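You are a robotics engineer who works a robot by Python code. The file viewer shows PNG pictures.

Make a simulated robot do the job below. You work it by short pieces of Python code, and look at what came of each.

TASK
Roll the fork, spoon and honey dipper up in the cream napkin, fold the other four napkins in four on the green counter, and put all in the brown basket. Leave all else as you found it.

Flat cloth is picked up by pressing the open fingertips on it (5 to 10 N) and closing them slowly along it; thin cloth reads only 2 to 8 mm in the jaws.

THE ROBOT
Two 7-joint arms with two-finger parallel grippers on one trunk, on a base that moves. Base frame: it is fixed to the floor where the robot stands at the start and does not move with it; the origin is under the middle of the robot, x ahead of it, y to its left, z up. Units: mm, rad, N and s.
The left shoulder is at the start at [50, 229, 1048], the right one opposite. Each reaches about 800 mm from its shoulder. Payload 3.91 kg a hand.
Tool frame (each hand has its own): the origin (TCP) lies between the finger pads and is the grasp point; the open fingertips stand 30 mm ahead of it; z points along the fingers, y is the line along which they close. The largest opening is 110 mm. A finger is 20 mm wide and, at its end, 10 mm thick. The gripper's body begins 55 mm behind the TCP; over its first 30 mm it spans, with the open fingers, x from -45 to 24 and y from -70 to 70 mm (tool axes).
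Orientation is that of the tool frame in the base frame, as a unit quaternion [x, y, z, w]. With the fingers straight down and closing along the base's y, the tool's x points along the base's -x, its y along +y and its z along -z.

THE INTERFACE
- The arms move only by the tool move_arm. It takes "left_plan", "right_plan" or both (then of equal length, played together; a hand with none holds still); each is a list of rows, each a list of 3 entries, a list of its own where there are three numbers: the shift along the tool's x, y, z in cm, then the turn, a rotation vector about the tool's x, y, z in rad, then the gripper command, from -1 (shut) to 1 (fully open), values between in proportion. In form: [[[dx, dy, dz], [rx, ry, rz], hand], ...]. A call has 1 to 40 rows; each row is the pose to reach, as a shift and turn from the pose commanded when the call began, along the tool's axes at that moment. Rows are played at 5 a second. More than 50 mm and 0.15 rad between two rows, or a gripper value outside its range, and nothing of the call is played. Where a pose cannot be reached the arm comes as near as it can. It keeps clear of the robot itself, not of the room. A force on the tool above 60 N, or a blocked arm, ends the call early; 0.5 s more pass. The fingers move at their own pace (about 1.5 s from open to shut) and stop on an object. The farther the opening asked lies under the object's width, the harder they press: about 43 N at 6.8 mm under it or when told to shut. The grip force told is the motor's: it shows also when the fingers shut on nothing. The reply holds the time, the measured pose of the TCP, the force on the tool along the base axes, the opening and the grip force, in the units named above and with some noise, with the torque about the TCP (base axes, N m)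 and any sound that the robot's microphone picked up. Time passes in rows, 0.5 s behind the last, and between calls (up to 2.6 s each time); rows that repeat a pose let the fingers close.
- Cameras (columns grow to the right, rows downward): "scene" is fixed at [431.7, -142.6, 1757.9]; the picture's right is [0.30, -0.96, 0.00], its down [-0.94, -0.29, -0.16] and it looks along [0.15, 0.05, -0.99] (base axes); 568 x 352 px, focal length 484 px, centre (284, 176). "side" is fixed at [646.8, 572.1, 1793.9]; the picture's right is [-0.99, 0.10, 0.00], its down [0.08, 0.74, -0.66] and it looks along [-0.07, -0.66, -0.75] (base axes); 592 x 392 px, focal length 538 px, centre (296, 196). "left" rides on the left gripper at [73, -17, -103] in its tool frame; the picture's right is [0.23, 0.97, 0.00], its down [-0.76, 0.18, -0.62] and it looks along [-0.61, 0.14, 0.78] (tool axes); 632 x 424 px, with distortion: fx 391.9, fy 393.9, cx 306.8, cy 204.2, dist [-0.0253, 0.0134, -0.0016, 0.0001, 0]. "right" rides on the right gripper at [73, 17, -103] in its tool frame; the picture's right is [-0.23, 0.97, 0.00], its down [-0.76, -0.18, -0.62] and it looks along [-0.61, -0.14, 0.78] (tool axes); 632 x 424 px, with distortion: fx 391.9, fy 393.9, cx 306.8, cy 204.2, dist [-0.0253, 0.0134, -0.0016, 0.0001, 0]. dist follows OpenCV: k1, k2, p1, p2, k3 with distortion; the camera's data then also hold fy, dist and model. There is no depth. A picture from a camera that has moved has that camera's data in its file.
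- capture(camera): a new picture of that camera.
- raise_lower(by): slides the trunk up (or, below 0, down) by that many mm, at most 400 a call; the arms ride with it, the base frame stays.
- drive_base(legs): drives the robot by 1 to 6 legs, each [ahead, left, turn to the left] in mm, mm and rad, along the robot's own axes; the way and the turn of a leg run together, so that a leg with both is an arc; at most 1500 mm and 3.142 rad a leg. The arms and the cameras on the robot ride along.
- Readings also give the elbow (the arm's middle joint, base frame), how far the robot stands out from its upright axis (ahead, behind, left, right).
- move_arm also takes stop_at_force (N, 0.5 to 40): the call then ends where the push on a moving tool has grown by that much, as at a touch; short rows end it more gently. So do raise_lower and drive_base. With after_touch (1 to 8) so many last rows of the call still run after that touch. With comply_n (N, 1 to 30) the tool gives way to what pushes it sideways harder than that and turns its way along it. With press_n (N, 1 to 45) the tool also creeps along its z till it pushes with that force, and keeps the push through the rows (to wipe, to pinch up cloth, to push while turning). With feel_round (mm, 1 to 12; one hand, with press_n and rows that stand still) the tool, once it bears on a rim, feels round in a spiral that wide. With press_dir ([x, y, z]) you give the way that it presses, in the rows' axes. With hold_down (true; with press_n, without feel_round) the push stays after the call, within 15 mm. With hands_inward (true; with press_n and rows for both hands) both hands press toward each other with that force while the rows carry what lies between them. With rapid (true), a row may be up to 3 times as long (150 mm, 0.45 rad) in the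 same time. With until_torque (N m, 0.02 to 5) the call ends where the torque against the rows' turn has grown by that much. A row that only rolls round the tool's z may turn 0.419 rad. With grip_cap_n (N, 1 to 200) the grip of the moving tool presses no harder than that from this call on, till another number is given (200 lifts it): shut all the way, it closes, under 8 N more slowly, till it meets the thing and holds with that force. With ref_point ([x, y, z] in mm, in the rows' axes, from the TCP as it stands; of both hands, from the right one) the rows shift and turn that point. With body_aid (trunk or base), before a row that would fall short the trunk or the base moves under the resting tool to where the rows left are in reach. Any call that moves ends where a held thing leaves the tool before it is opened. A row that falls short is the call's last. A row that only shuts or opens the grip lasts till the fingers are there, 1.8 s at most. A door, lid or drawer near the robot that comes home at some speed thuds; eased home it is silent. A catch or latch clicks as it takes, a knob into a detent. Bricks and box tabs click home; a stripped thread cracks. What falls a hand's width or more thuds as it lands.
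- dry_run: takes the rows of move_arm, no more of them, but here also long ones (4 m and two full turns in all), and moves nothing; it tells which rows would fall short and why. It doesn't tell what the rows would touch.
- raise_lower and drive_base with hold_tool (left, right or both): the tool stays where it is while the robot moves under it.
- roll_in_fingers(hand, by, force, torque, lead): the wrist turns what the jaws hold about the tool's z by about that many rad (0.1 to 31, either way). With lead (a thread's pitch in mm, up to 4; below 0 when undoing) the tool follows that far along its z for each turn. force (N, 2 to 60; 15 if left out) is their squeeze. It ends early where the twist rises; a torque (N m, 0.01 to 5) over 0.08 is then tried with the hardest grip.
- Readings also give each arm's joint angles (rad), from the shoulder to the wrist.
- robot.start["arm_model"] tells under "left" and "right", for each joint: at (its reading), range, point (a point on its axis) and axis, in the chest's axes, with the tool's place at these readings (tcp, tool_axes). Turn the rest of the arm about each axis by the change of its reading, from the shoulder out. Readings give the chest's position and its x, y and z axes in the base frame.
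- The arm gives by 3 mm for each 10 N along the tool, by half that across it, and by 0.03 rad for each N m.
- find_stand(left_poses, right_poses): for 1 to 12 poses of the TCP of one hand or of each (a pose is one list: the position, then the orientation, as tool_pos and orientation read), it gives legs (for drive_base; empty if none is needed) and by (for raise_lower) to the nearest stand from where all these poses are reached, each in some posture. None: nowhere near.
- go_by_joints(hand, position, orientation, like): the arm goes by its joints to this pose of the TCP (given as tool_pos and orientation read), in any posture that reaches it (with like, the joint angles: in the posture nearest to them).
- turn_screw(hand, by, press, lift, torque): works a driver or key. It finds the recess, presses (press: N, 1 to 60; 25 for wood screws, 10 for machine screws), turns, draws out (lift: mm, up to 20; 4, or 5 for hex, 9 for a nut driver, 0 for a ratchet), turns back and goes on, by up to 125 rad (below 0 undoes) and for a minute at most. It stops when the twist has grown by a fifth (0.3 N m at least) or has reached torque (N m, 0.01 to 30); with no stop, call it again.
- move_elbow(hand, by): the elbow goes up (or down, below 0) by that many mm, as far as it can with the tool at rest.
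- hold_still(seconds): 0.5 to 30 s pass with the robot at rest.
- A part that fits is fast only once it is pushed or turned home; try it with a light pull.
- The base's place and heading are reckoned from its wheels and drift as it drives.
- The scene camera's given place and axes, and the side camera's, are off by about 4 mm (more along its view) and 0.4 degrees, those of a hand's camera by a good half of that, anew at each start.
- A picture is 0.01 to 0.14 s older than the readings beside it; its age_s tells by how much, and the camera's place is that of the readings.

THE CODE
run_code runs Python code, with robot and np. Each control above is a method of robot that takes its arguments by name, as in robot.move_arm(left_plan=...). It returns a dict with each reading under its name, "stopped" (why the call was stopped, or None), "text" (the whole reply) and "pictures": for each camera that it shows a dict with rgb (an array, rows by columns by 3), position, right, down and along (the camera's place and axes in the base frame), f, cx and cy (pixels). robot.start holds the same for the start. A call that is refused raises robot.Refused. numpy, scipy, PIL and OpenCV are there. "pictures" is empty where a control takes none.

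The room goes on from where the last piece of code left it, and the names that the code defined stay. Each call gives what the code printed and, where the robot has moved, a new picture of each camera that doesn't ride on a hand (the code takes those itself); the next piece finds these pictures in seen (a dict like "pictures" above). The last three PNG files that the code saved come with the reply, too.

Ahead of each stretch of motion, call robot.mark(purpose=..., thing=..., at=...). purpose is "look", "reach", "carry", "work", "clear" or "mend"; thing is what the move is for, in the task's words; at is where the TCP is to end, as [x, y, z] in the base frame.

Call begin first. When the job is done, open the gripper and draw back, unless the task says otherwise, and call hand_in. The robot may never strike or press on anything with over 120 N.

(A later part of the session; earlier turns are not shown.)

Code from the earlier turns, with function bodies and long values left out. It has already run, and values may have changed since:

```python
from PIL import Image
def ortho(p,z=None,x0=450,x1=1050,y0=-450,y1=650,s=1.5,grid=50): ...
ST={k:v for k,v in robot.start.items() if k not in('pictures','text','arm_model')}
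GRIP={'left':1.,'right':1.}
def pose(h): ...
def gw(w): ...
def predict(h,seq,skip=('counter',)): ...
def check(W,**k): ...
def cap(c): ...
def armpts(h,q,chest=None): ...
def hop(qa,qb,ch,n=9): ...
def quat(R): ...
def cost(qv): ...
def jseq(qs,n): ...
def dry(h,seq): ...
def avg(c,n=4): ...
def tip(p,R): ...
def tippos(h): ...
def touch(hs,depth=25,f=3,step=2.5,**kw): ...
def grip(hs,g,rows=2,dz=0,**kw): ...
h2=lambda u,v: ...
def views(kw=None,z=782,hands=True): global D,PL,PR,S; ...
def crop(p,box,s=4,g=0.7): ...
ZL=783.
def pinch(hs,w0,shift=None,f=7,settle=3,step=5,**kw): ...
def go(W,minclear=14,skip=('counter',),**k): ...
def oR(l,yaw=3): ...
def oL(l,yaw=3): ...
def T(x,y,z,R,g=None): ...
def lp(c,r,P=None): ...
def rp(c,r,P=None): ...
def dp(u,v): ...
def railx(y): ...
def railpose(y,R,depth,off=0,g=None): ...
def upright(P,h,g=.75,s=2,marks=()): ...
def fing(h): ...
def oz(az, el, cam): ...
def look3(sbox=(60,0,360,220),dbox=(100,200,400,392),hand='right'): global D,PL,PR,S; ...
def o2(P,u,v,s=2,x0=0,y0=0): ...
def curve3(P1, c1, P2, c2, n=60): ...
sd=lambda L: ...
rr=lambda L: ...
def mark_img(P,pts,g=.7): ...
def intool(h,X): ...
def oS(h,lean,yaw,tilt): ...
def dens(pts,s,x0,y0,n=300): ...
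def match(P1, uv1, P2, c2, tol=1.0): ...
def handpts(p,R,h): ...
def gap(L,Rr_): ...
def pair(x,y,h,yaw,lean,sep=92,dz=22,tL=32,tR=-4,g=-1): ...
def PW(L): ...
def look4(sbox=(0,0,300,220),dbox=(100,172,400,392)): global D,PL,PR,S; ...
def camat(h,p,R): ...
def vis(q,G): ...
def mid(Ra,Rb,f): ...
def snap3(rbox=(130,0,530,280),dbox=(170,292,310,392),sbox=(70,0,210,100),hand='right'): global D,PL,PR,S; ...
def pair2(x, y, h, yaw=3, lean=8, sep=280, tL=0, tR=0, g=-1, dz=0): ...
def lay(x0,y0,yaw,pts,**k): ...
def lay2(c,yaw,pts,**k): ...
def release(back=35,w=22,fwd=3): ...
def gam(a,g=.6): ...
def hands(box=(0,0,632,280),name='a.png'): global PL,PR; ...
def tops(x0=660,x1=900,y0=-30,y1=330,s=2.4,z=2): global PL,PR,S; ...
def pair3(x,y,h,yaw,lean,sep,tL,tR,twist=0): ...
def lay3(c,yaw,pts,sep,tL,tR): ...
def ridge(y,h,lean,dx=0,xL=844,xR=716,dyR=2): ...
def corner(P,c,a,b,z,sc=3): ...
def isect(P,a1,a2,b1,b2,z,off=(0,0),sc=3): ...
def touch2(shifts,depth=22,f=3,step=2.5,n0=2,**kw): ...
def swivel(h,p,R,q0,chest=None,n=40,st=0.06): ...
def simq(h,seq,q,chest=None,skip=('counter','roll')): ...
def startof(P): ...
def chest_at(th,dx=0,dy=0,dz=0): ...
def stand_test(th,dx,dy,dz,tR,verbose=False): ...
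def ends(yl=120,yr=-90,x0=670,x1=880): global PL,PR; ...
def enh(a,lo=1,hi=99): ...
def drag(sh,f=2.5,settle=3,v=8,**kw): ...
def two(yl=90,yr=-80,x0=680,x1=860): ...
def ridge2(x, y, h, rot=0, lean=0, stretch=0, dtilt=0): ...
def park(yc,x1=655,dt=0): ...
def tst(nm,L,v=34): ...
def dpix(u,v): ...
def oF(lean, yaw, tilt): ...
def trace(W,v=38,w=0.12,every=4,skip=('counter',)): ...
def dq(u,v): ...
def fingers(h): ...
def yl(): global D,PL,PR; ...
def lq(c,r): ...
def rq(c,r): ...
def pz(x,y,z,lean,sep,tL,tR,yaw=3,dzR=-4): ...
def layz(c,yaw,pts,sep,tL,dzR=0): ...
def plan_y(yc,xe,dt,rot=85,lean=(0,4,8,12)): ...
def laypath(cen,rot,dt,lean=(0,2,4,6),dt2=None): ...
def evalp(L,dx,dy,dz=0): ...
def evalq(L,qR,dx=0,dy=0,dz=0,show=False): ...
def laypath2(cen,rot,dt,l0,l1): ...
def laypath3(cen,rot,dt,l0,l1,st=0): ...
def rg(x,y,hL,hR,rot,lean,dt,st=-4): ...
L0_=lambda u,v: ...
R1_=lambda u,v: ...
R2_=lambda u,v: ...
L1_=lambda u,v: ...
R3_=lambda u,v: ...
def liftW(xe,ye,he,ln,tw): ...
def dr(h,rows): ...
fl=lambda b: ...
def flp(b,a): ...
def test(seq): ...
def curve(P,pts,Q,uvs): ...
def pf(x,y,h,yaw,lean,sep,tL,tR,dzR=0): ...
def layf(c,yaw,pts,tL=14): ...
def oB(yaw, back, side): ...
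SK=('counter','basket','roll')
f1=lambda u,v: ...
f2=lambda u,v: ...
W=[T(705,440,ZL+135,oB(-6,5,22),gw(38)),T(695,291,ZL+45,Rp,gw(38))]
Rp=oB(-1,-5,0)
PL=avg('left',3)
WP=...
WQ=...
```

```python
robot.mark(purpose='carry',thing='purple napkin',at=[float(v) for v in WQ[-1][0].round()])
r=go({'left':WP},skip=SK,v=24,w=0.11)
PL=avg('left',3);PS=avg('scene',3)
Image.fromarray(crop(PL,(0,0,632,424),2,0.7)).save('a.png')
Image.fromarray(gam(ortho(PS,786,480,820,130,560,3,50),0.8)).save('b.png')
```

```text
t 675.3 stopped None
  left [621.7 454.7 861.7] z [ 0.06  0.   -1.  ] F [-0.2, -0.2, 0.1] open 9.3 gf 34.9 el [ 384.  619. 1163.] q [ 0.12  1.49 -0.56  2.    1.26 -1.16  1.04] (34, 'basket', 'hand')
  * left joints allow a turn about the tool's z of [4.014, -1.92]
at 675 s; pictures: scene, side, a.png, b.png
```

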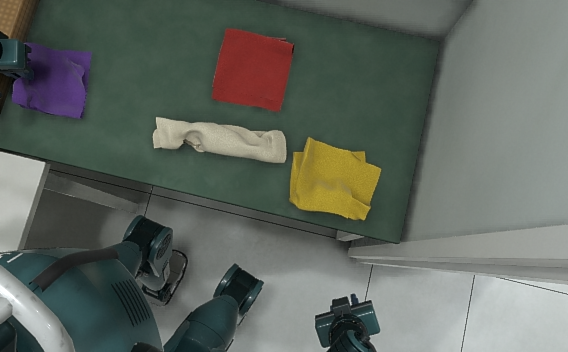

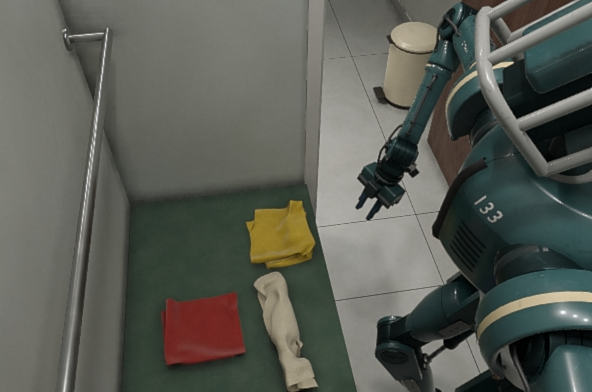

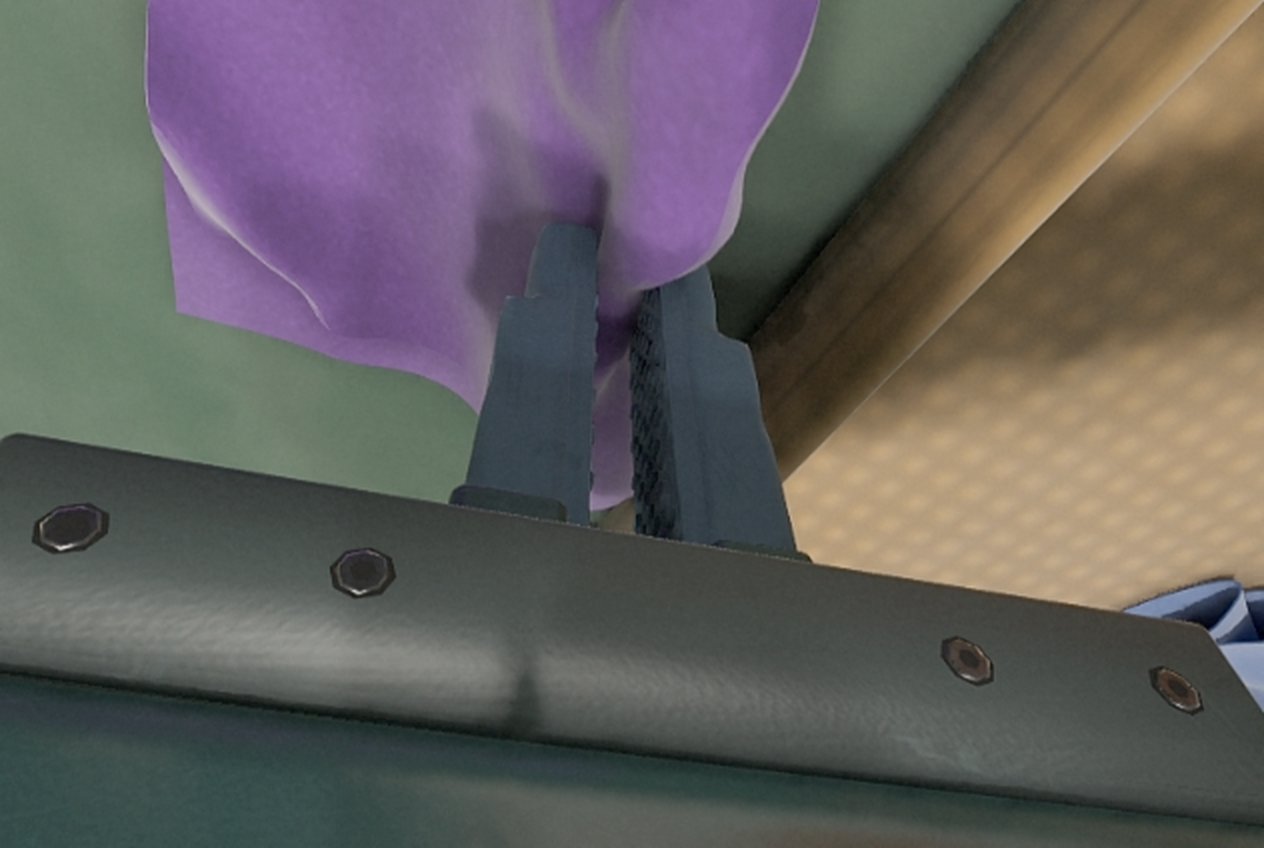

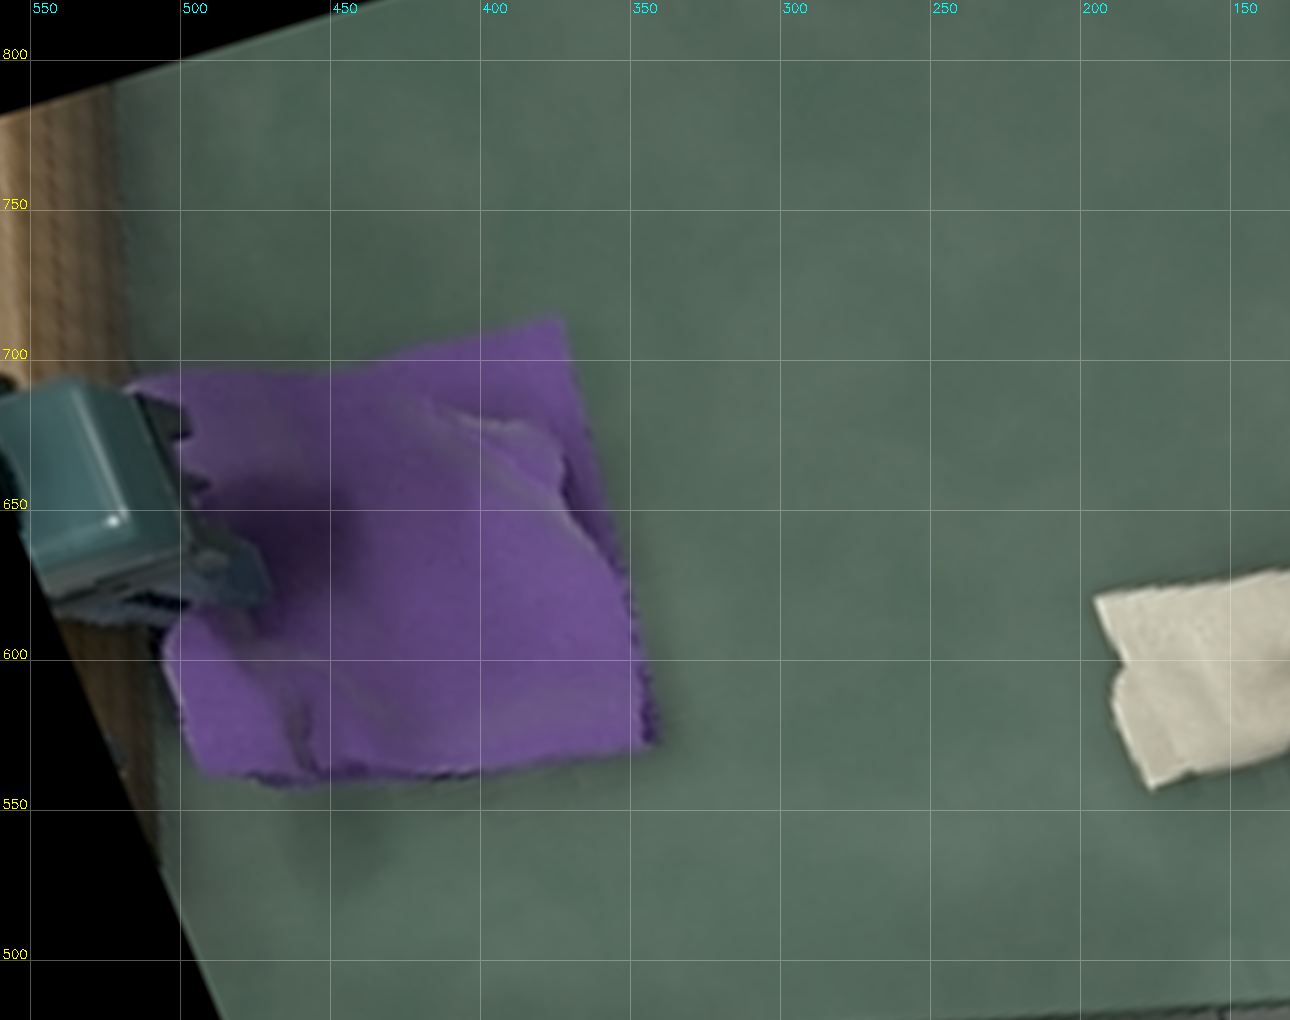

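```python
WQ=[T(604,478,ZL+88,oB(104,4,0),-1),T(588,540,ZL+90,oB(99,4,2),-1),T(579,605,ZL+62,oB(95,5,4),-1),T(574,680,ZL+40,oB(93,6,6),-1),T(571,770,ZL+34,oB(93,8,10),-1),T(567,842,ZL+20,oB(93,9,14),-1)]
r=go({'left':WQ[:4]},skip=SK,v=22,w=0.11)
PL=avg('left',3);PS=avg('scene',3)
Image.fromarray(crop(PL,(0,0,632,424),2,0.7)).save('a.png')
Image.fromarray(gam(ortho(PL,ZL+12,480,880,480,880,2.5,50),0.7)).save('b.png')
```

```text
t 678.7 stopped None
  left [571.6 677.6 852.5] z [ 0.11  0.1  -0.99] F [-0.3, -0.3, 0.1] open 9.3 gf 36.2 el [ 360.  617. 1269.] q [ 0.17  1.86 -1.09  1.64  1.78 -0.57  0.07] (17, 'basket', 'hand')
  * left joints allow a turn about the tool's z of [2.967, -3.665]
at 679 s; pictures: scene, side, a.png, b.png
```

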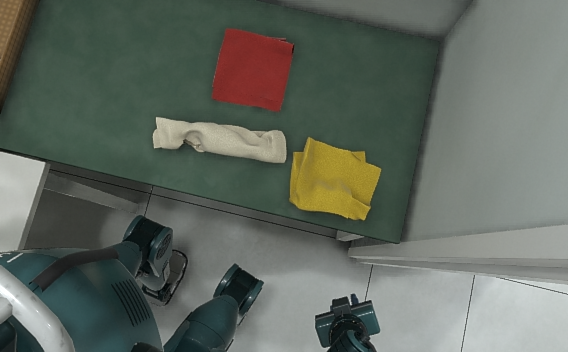

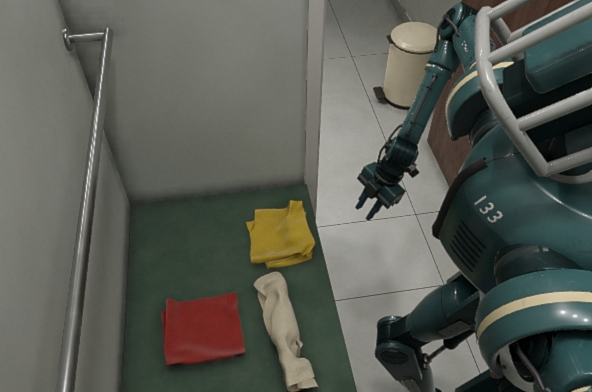

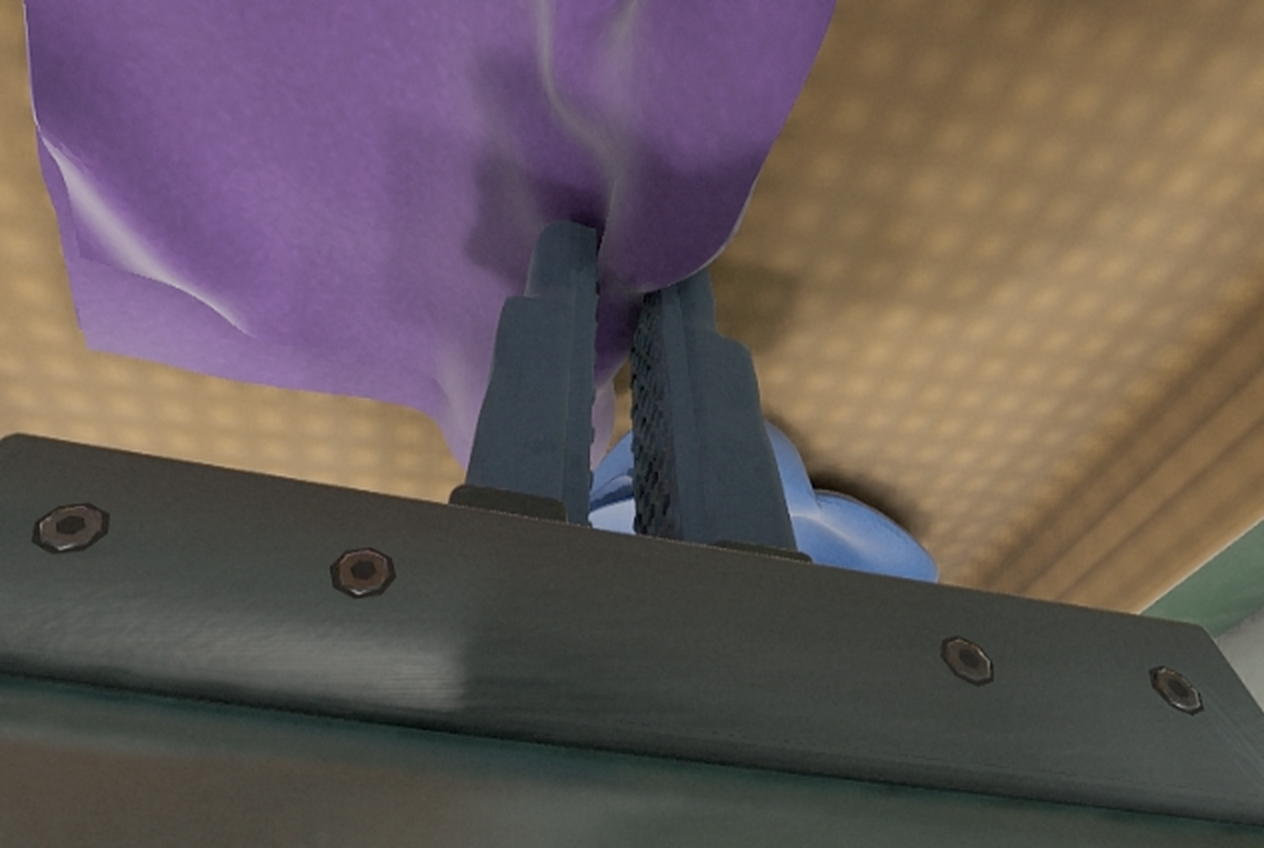

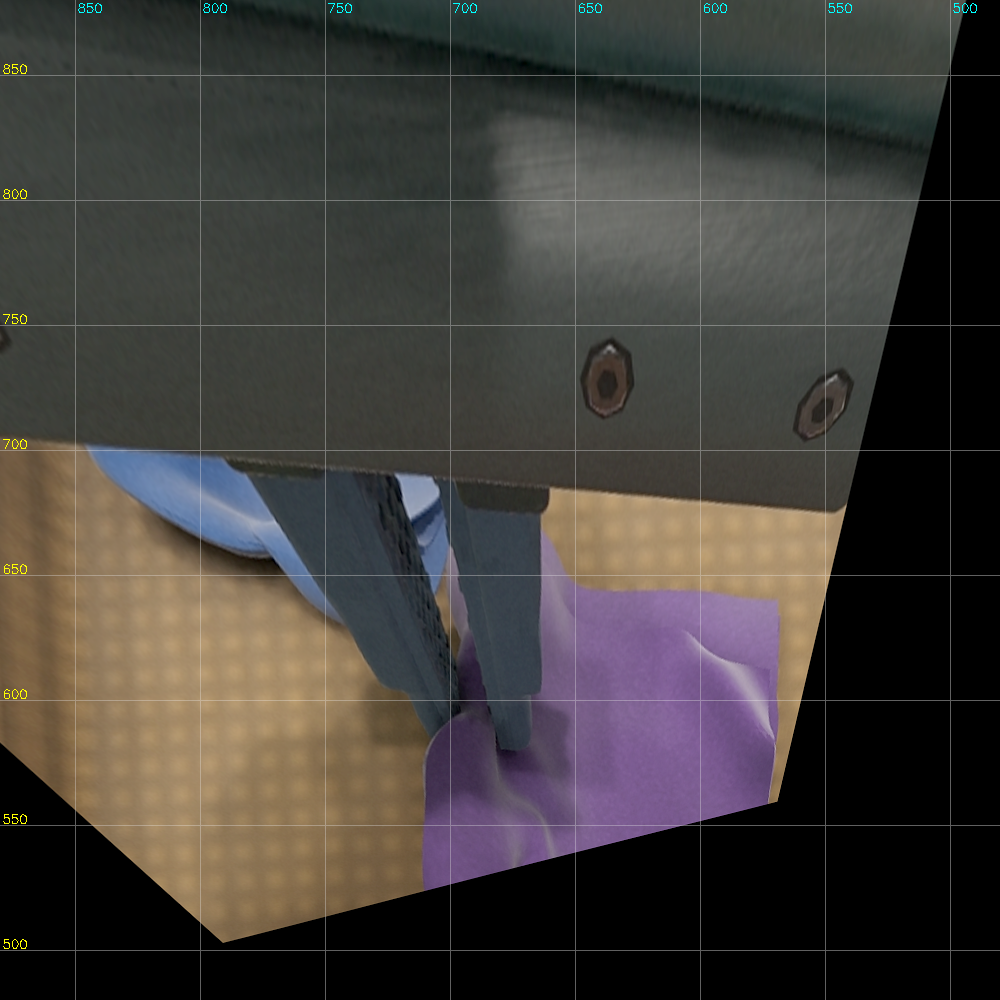

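```python
Rq=oB(93,8,13)
robot.mark(purpose='carry',thing='purple napkin',at=[555,815,830])
r=go({'left':[T(563,750,ZL+38,oB(93,7,9),-1),T(558,805,ZL+26,oB(93,8,12),-1),T(557,820,ZL+15,Rq,-1)]},skip=SK,v=20,w=0.11)
PL=avg('left',3)
Image.fromarray(crop(PL,(0,0,632,424),2,0.7)).save('a.png')
Image.fromarray(gam(ortho(PL,ZL+12,440,840,560,960,2.5,50),0.7)).save('b.png')
```

```text
t 681.0 stopped None
  left [552.6 812.4 827.5] z [ 0.14  0.22 -0.96] F [-0.4, -0.5, 0.1] open 9.3 gf 35.6 el [ 363.  625. 1217.] q [ 0.29  1.7  -1.32  1.14  2.12 -0.53 -0.47] (-18, 'basket', 'hand')
  * left joints allow a turn about the tool's z of [2.443, -3.84]
at 681 s; pictures: scene, side, a.png, b.png
```

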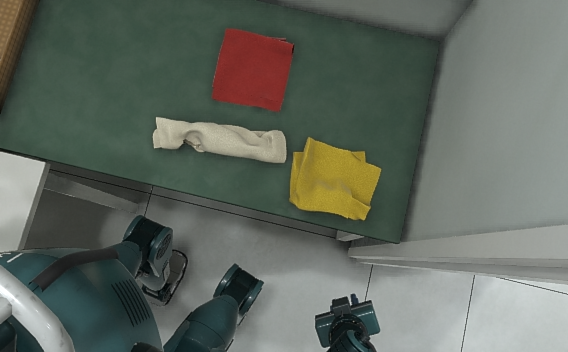

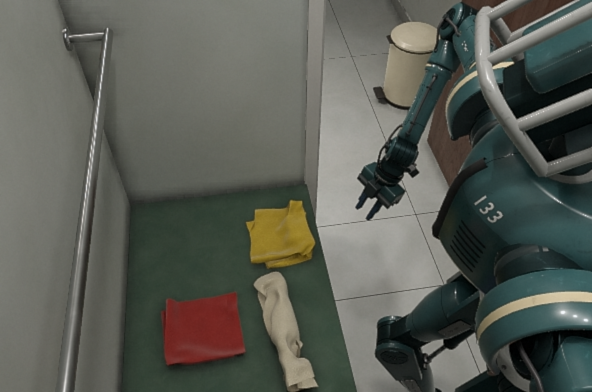

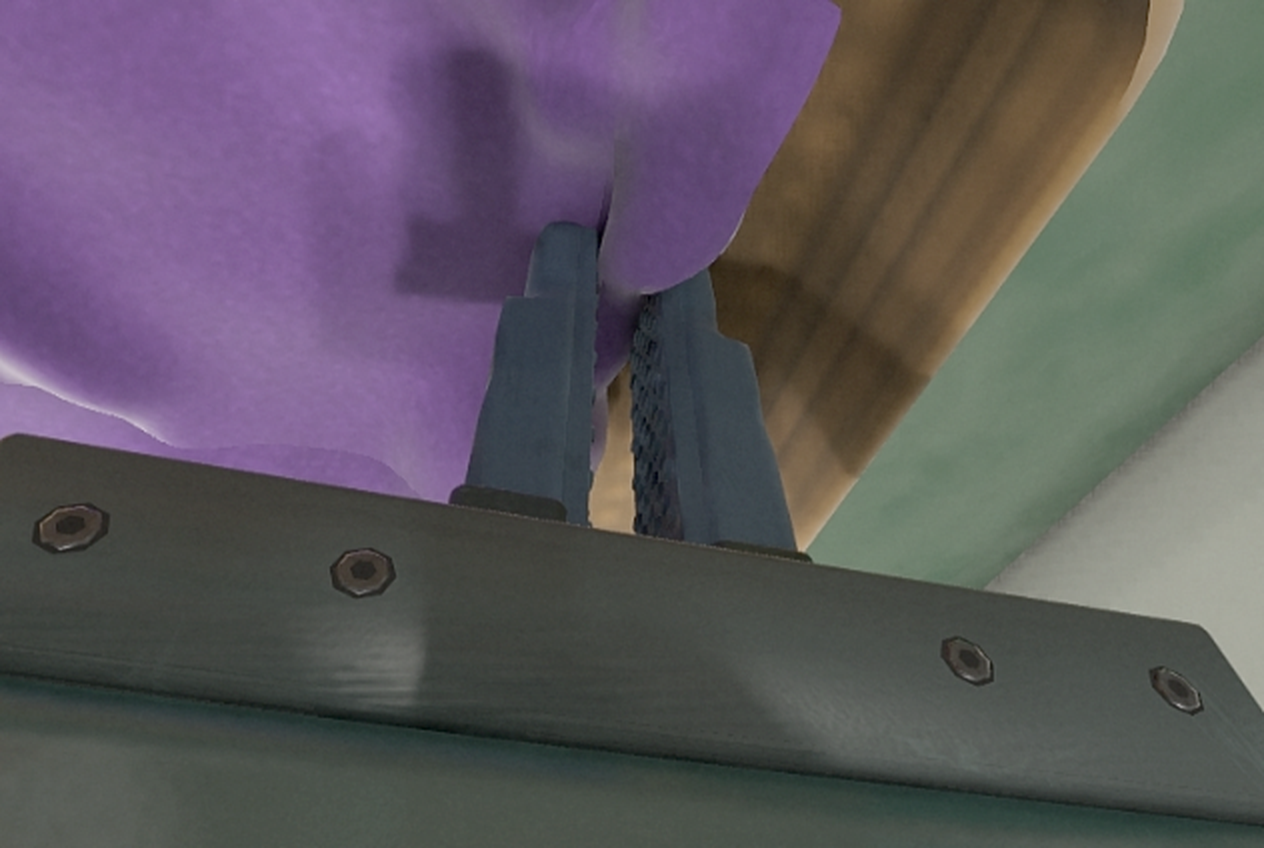

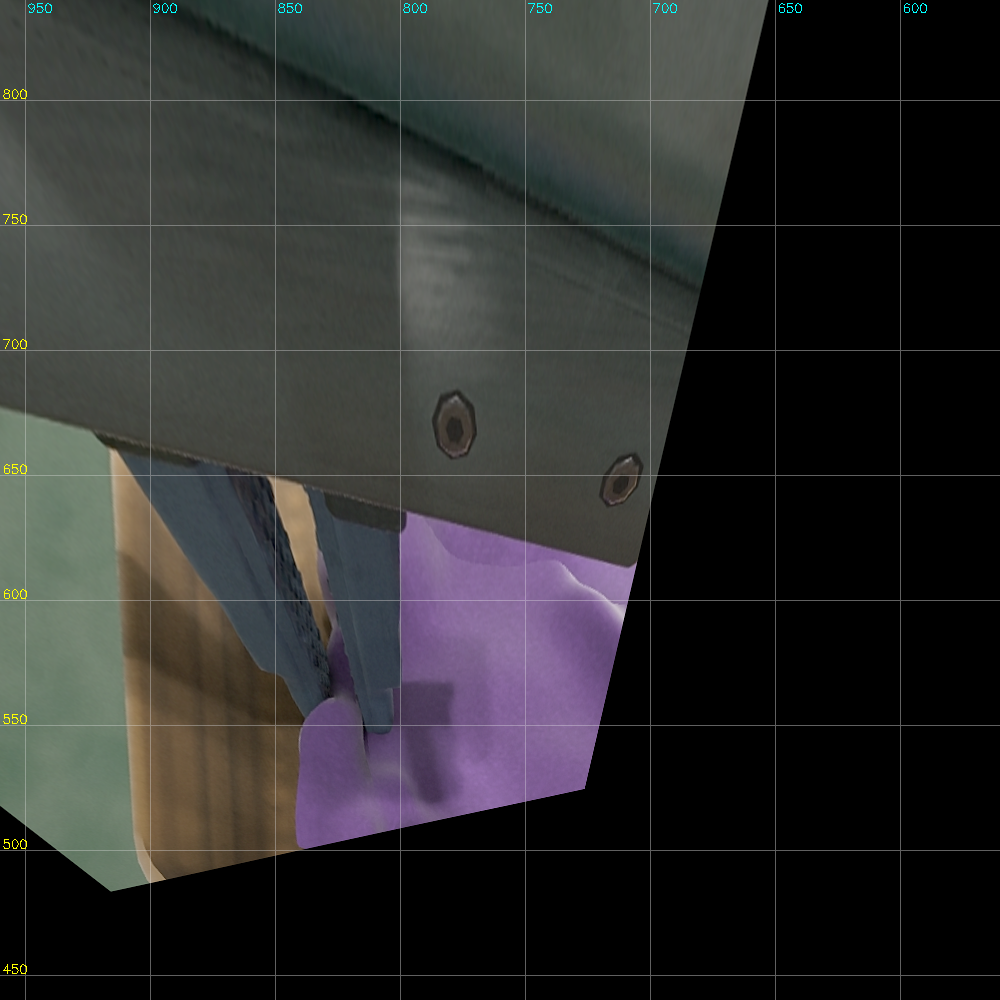

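```python
robot.mark(purpose='clear',thing='purple napkin',at=[555,735,985])
r=go({'left':[T(557,821,ZL+16,Rq,gw(32))]},skip=SK,hold=1)
W=[T(555,816,ZL+55,Rq,gw(32)),T(548,750,ZL+175,oB(95,-14,10),gw(38))]
trace({'left':W},skip=SK)
r=go({'left':W},skip=SK,v=32)
PL=avg('left',4);PLp=PL
Image.fromarray(crop(PL,(0,0,632,424),2,0.7)).save('a.png')
Image.fromarray(gam(ortho(PL,ZL+12,440,900,500,960,2.2,50),0.7)).save('b.png')
```

```text
t 681.7 stopped None
  left [553.3 814.9 827.6] z [ 0.14  0.22 -0.97] F [-0.4, -0.3, -0.1] open 32.2 gf 0.0 el [ 363.  625. 1215.] q [ 0.3   1.7  -1.32  1.13  2.13 -0.54 -0.49] (-18, 'basket', 'hand')
  * left joints allow a turn about the tool's z of [2.443, -3.84]
    left 3 0 [ 0.23  1.92 -1.07  1.33  1.96 -0.91 -0.27] [ 351.  614. 1284.] (119, 'left', 'hand')
    left 6 0 [ 0.14  1.99 -0.84  1.39  1.92 -1.23 -0.14] [ 358.  605. 1308.] (156, 'left', 'hand')
  worst (92, 'left', 'hand', 0)
every row is in reach
t 683.6 stopped None
  left [554.5 744.  987.5] z [-0.24  0.18 -0.95] F [0.1, -0.7, -0.2] open 36.9 gf 0.0 el [ 360.  603. 1313.] q [ 0.11  2.   -0.83  1.4   1.94 -1.21 -0.14] (135, 'basket', 'hand')
  * left joints allow a turn about the tool's z of [2.793, -3.491]
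at 684 s; pictures: scene, side, a.png, b.png
```

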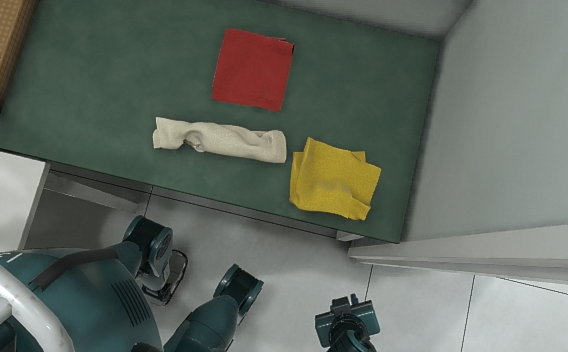

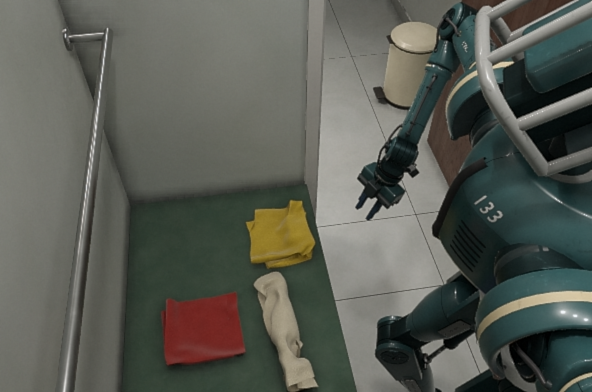

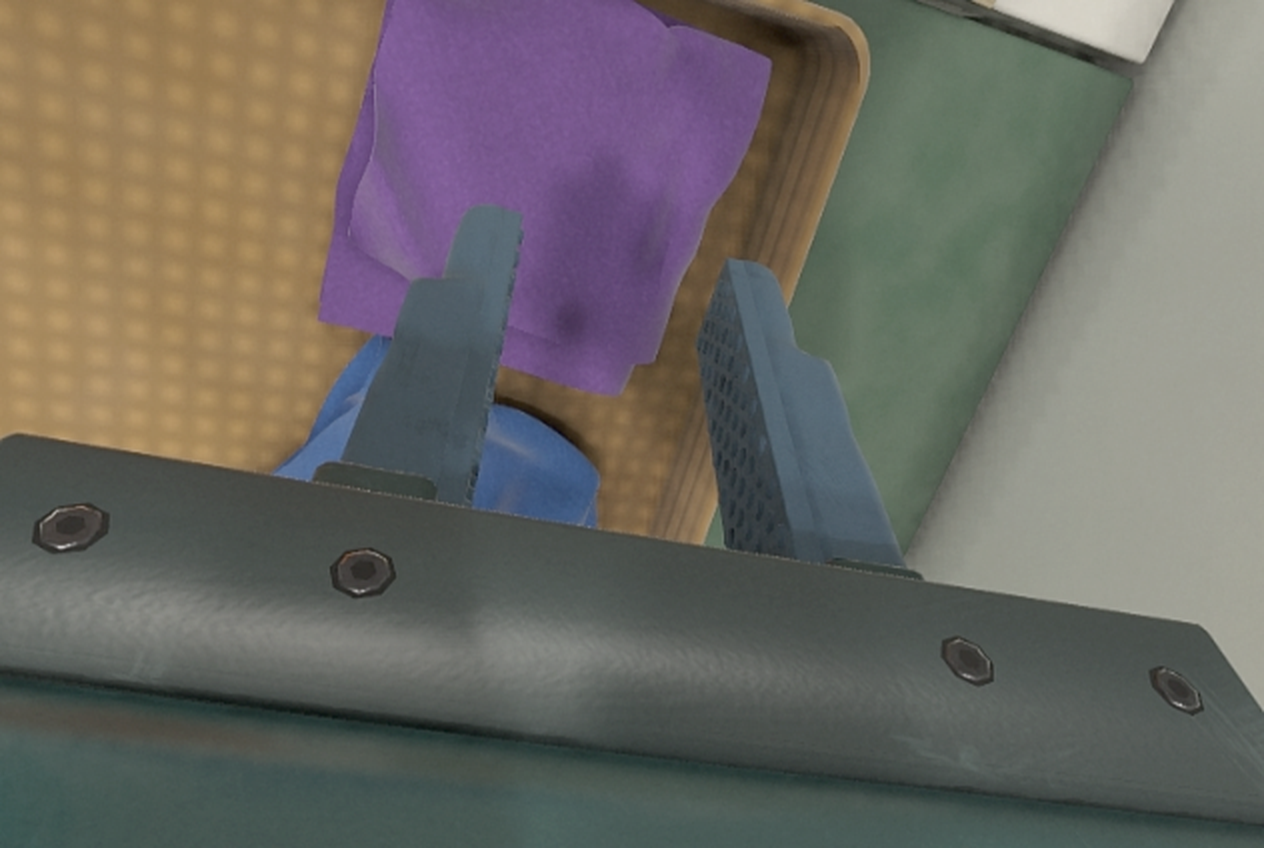

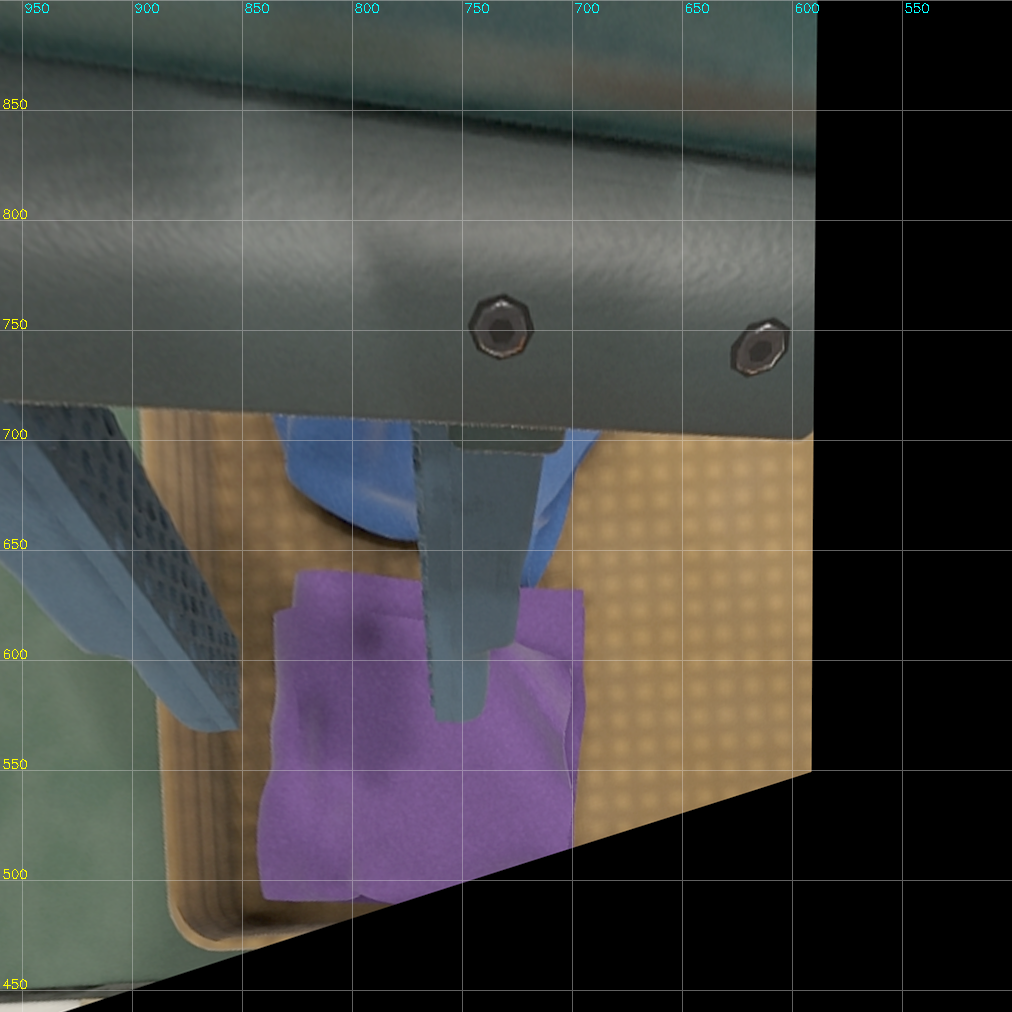

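```python
Rr=oB(95,0,-5)
W=[T(660,420,ZL+150,oB(95,0,0),gw(38)),T(776,95,ZL+45,Rr,gw(38))]
trace({'left':W})
robot.mark(purpose='reach',thing='red napkin',at=[776,95,815])
r=go({'left':W},v=42)
PL=avg('left',4)
Image.fromarray(crop(PL,(0,0,632,424),2,0.7)).save('a.png')
Image.fromarray(gam(ortho(PL,ZL+8,680,920,-70,200,4,10),0.7)).save('b.png')
print(tippos('left'),PL['position'])
```

```text
left 3 0 [ 0.08  2.03 -0.64  1.74  1.9  -1.17  0.22] [ 364.  597. 1323.] (142, 'basket', 'hand')
    left 7 0 [-0.3   1.89 -0.04  1.94  1.74 -1.19  0.66] [ 408.  600. 1282.] (145, 'basket', 'hand')
    left 11 0 [-0.9   2.26  0.46  1.88  1.87 -0.93  0.95] [ 516.  517. 1309.] (158, 'rail', 'fore')
    left 15 83 [-1.13  2.55  0.68  1.58  2.   -0.84  1.06] [ 575.  432. 1294.] (98, 'back', 'hand')
    left 19 288 [-1.13  2.55  0.77  1.37  2.06 -0.79  1.09] [ 575.  431. 1295.] (28, 'back', 'hand')
  worst (28, 'back', 'hand', 19)
every row is in reach
t 688.8 stopped None
  left [775.3  96.9 859.6] z [-0.   -0.09 -1.  ] F [-0.4, 0.0, 0.3] open 36.9 gf 0.1 el [ 577.  340. 1051.] q [ 1.04  0.3  -1.1   1.13  1.04 -1.53  0.99] (85, 'back', 'hand')
  * left joints allow a turn about the tool's z of [4.014, -2.618]
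[775.29633957  94.19992139 829.72175437] [703.5  82.8 963.4]
at 689 s; pictures: scene, side, a.png, b.png
```

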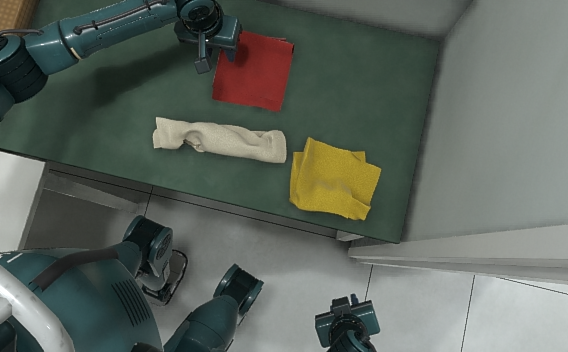

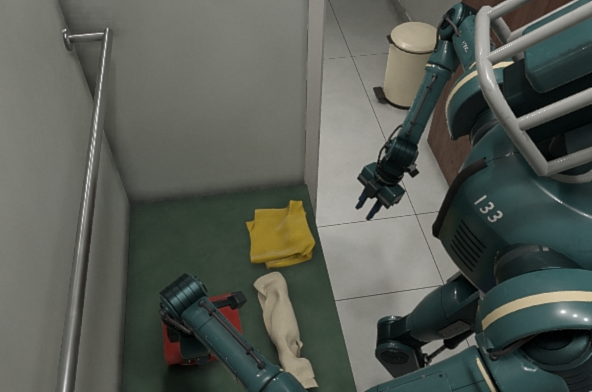

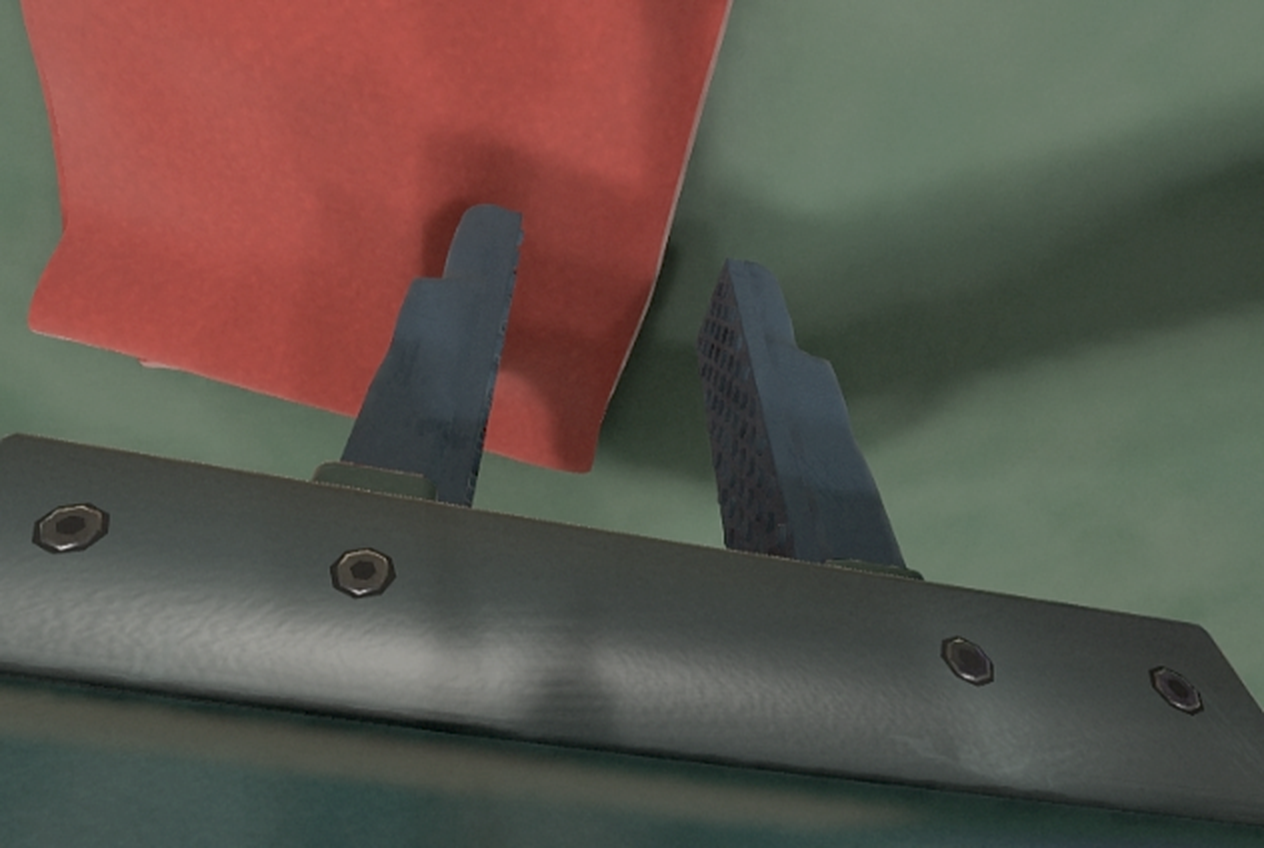

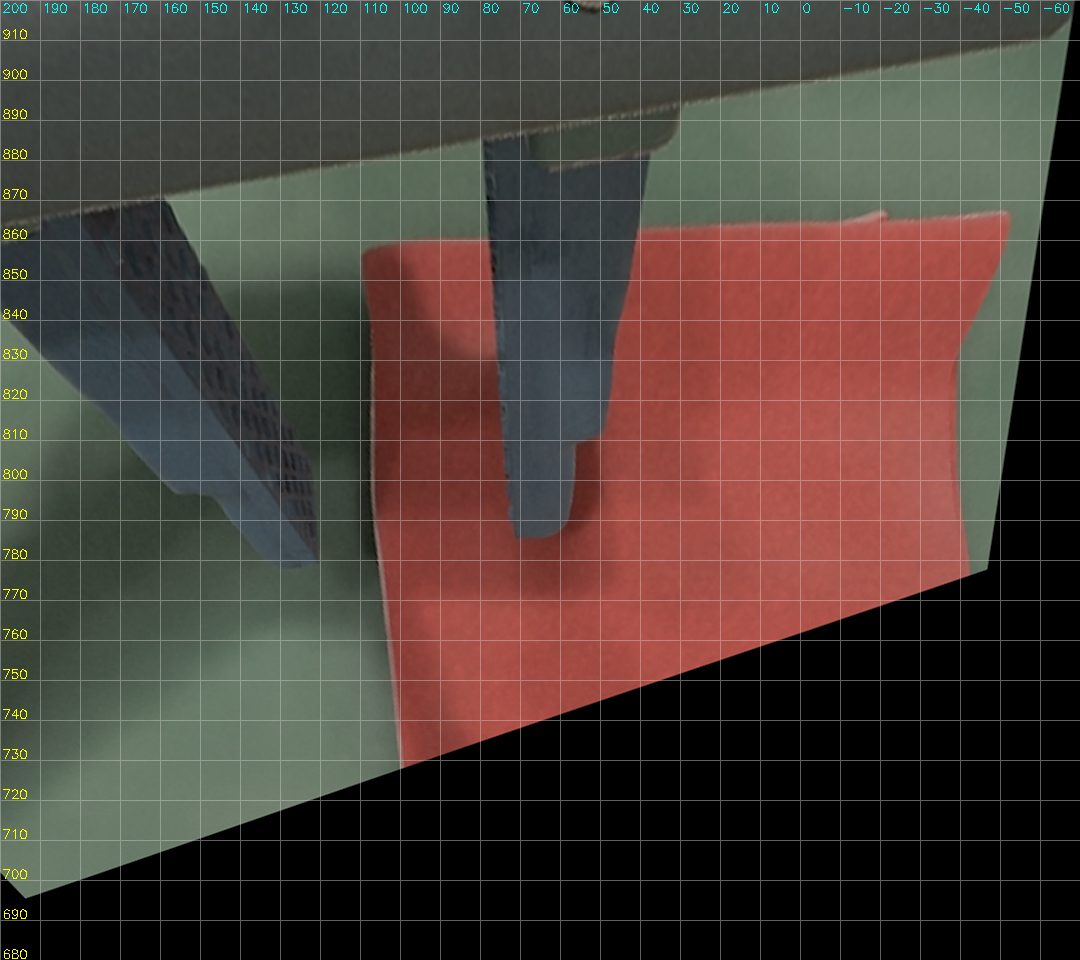

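```python
PL=cap('left');PS=cap('scene')
print(tippos('left').round(1),GRIP,ST['left_joint angles'],np.round(PL['position'],1))
Image.fromarray(np.vstack([crop(PL,(0,0,568,424),1,0.7),crop(PS,(0,0,568,352),1,0.8)])).save('a.png')
```

```text
[775.3  94.2 829.7] {'left': np.float64(-0.3090909090909091), 'right': np.float64(-0.4545454545454546)} [1.04, 0.295, -1.1, 1.131, 1.045, -1.531, 0.99] [703.5  82.8 963.4]
at 689 s; pictures: a.png
```

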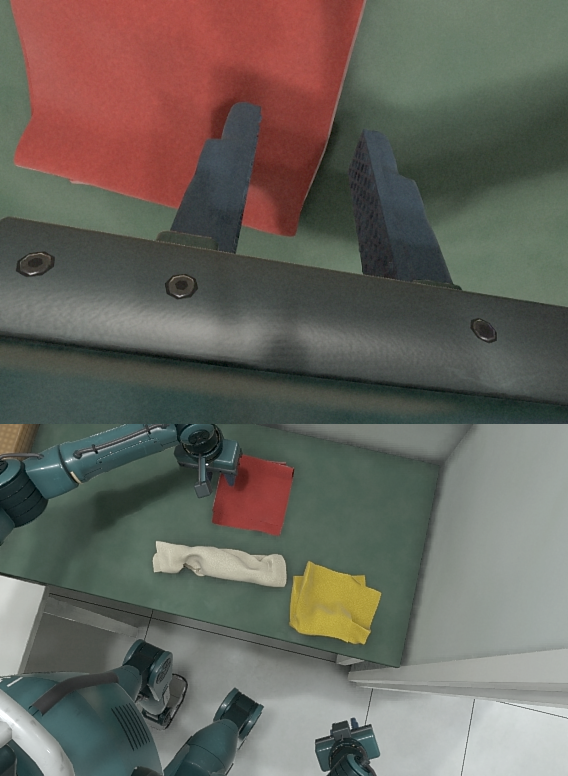

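```python
robot.mark(purpose='reach',thing='red napkin',at=[781,88,813])
r=go({'left':[T(780,95,ZL+22,Rr,gw(38))]},v=20,quiet=True)
r=touch2({'left':[0,0]},depth=28,step=3)
r=pinch(['left'],38,shift=[1,-12,0],f=5,settle=2,step=5)
PL=avg('left',3)
Image.fromarray(crop(PL,(0,0,632,424),2,0.7)).save('a.png')
WR=[T(781,92,ZL+16,oB(95,0,-4),-1),T(783,180,ZL+24,oB(94,2,0),-1),T(788,330,ZL+26,oB(93,6,0),-1),T(792,430,ZL+42,oB(93,9,0),-1)]
WS=[T(793,485,ZL+84,oB(93,12,0),-1),T(792,548,ZL+86,oB(93,14,2),-1),T(790,605,ZL+56,oB(93,16,4),-1),T(787,650,ZL+32,oB(93,18,5),-1),T(786,668,ZL+20,oB(93,19,5),-1)]
trace({'left':WR+WS},skip=SK,v=28)
```

```text
t 691.8 stopped stopped in row 9 (left hand): the force on the tool changed by as much as was asked; the commanded pose now lies on the row's line, as far along as the tool got
  left [780.1  97.8 814.9] z [-0.   -0.09 -1.  ] F [-0.6, -0.1, 1.0] open 36.9 gf 0.1 el [ 570.  327. 1037.] q [ 1.    0.25 -1.11  1.    1.01 -1.43  0.92] (78, 'roll', 'hand')
  * left joints allow a turn about the tool's z of [4.014, -2.618]
  * stopped in row 9 (left hand) the force on the tool changed by as much as was asked; the commanded pose now lies on the row's line, as far along as the tool got
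  tips [array([780.1,  95.1, 785. ])]
t 694.2 stopped None
  left [782.2  86.  819.1] z [ 0.01 -0.09 -1.  ] F [0.2, 1.5, 7.5] open 5.9 gf 18.4 el [ 571.  316. 1040.] q [ 1.01  0.22 -1.11  0.97  1.   -1.43  0.92] (79, 'back', 'hand')
  * left_mean force [0.05, 2.17, 8.73]
  * right_mean force [0.87, 1.44, 0.68]
  * left joints allow a turn about the tool's z of [4.014, -2.618]
  tips [array([782.4,  83.3, 789.2])]
    left 3 0 [ 0.98  0.46 -1.11  1.22  1.   -1.52  0.92] [ 565.  391. 1045.] (79, 'back', 'hand')
    left 7 0 [ 0.91  0.73 -1.06  1.38  1.04 -1.45  0.79] [ 534.  473. 1055.] (77, 'back', 'hand')
    left 11 0 [ 0.84  0.97 -1.    1.4   1.12 -1.33  0.6 ] [ 496.  533. 1078.] (75, 'back', 'hand')
    left 15 0 [ 0.82  1.18 -0.92  1.42  1.24 -1.28  0.43] [ 461.  576. 1115.] (80, 'back', 'hand')
    left 19 0 [ 0.73  1.27 -0.92  1.23  1.31 -1.09  0.18] [ 439.  591. 1125.] (87, 'back', 'hand')
    left 23 0 [ 0.65  1.24 -0.9   0.96  1.43 -0.9  -0.1 ] [ 438.  587. 1110.] (97, 'back', 'hand')
  worst (75, 'back', 'hand', 11)
every row is in reach
at 694 s; pictures: scene, side, a.png
```

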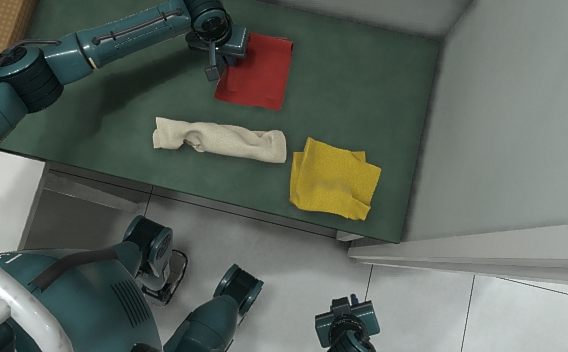

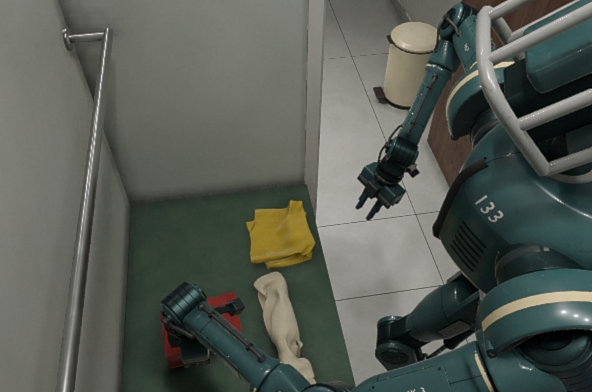

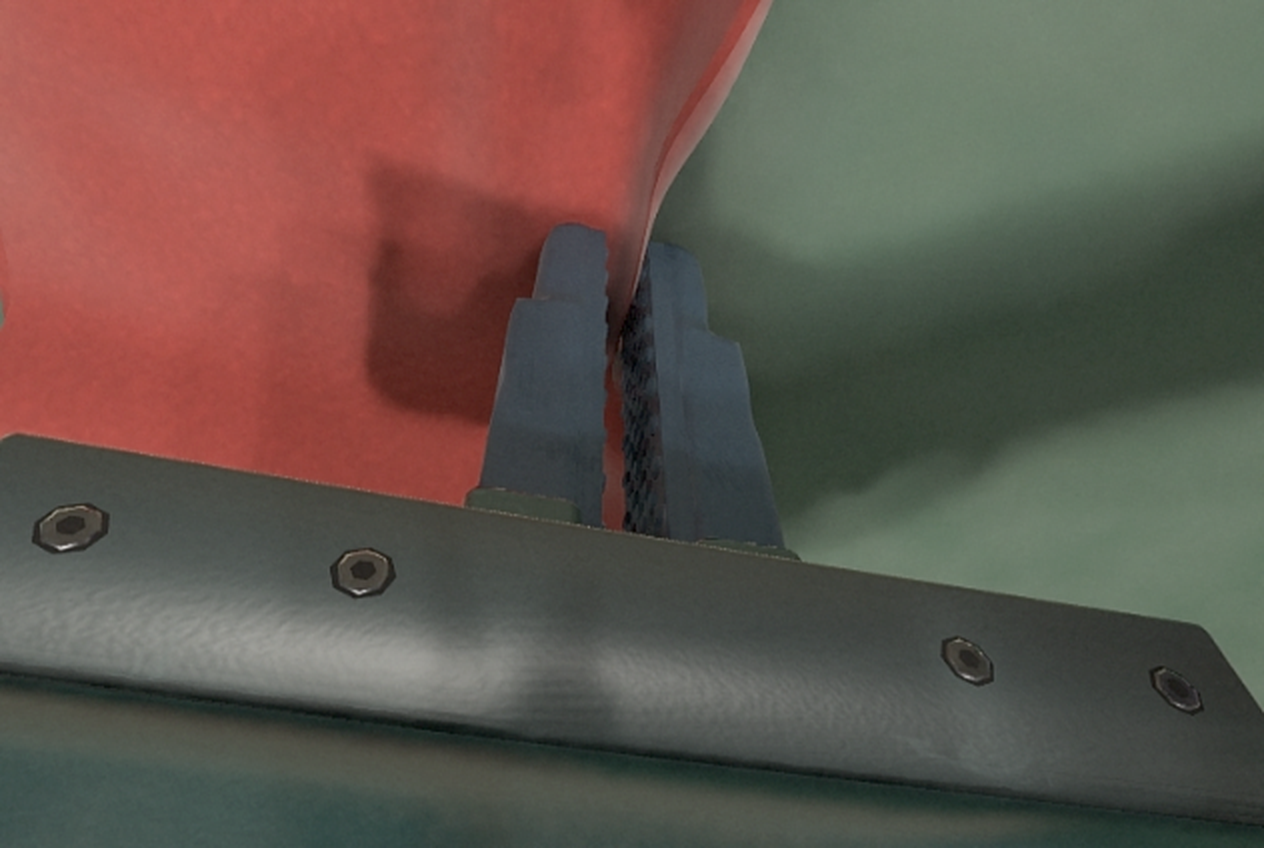

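```python
robot.mark(purpose='carry',thing='red napkin',at=[778,665,832])
WR=[T(782,90,ZL+18,oB(95,0,-4),-1),T(783,190,ZL+26,oB(94,2,0),-1),T(788,330,ZL+26,oB(93,6,0),-1),T(792,430,ZL+42,oB(93,9,0),-1)]
r=go({'left':WR[:2]},skip=SK,v=22)
PL=avg('left',3);PS=avg('scene',3)
Image.fromarray(crop(PL,(0,0,632,424),2,0.7)).save('a.png')
Image.fromarray(gam(ortho(PS,786,600,920,-80,300,3,50),0.8)).save('b.png')
```

```text
t 696.0 stopped None
  left [780.  189.9 835.5] z [ 0.03  0.   -1.  ] F [-0.5, -0.3, 0.0] open 2.5 gf 43.4 el [ 561.  400. 1042.] q [ 0.96  0.48 -1.08  1.25  0.99 -1.53  0.91] (79, 'back', 'hand')
  * left joints allow a turn about the tool's z of [4.014, -2.967]
at 696 s; pictures: scene, side, a.png, b.png
```

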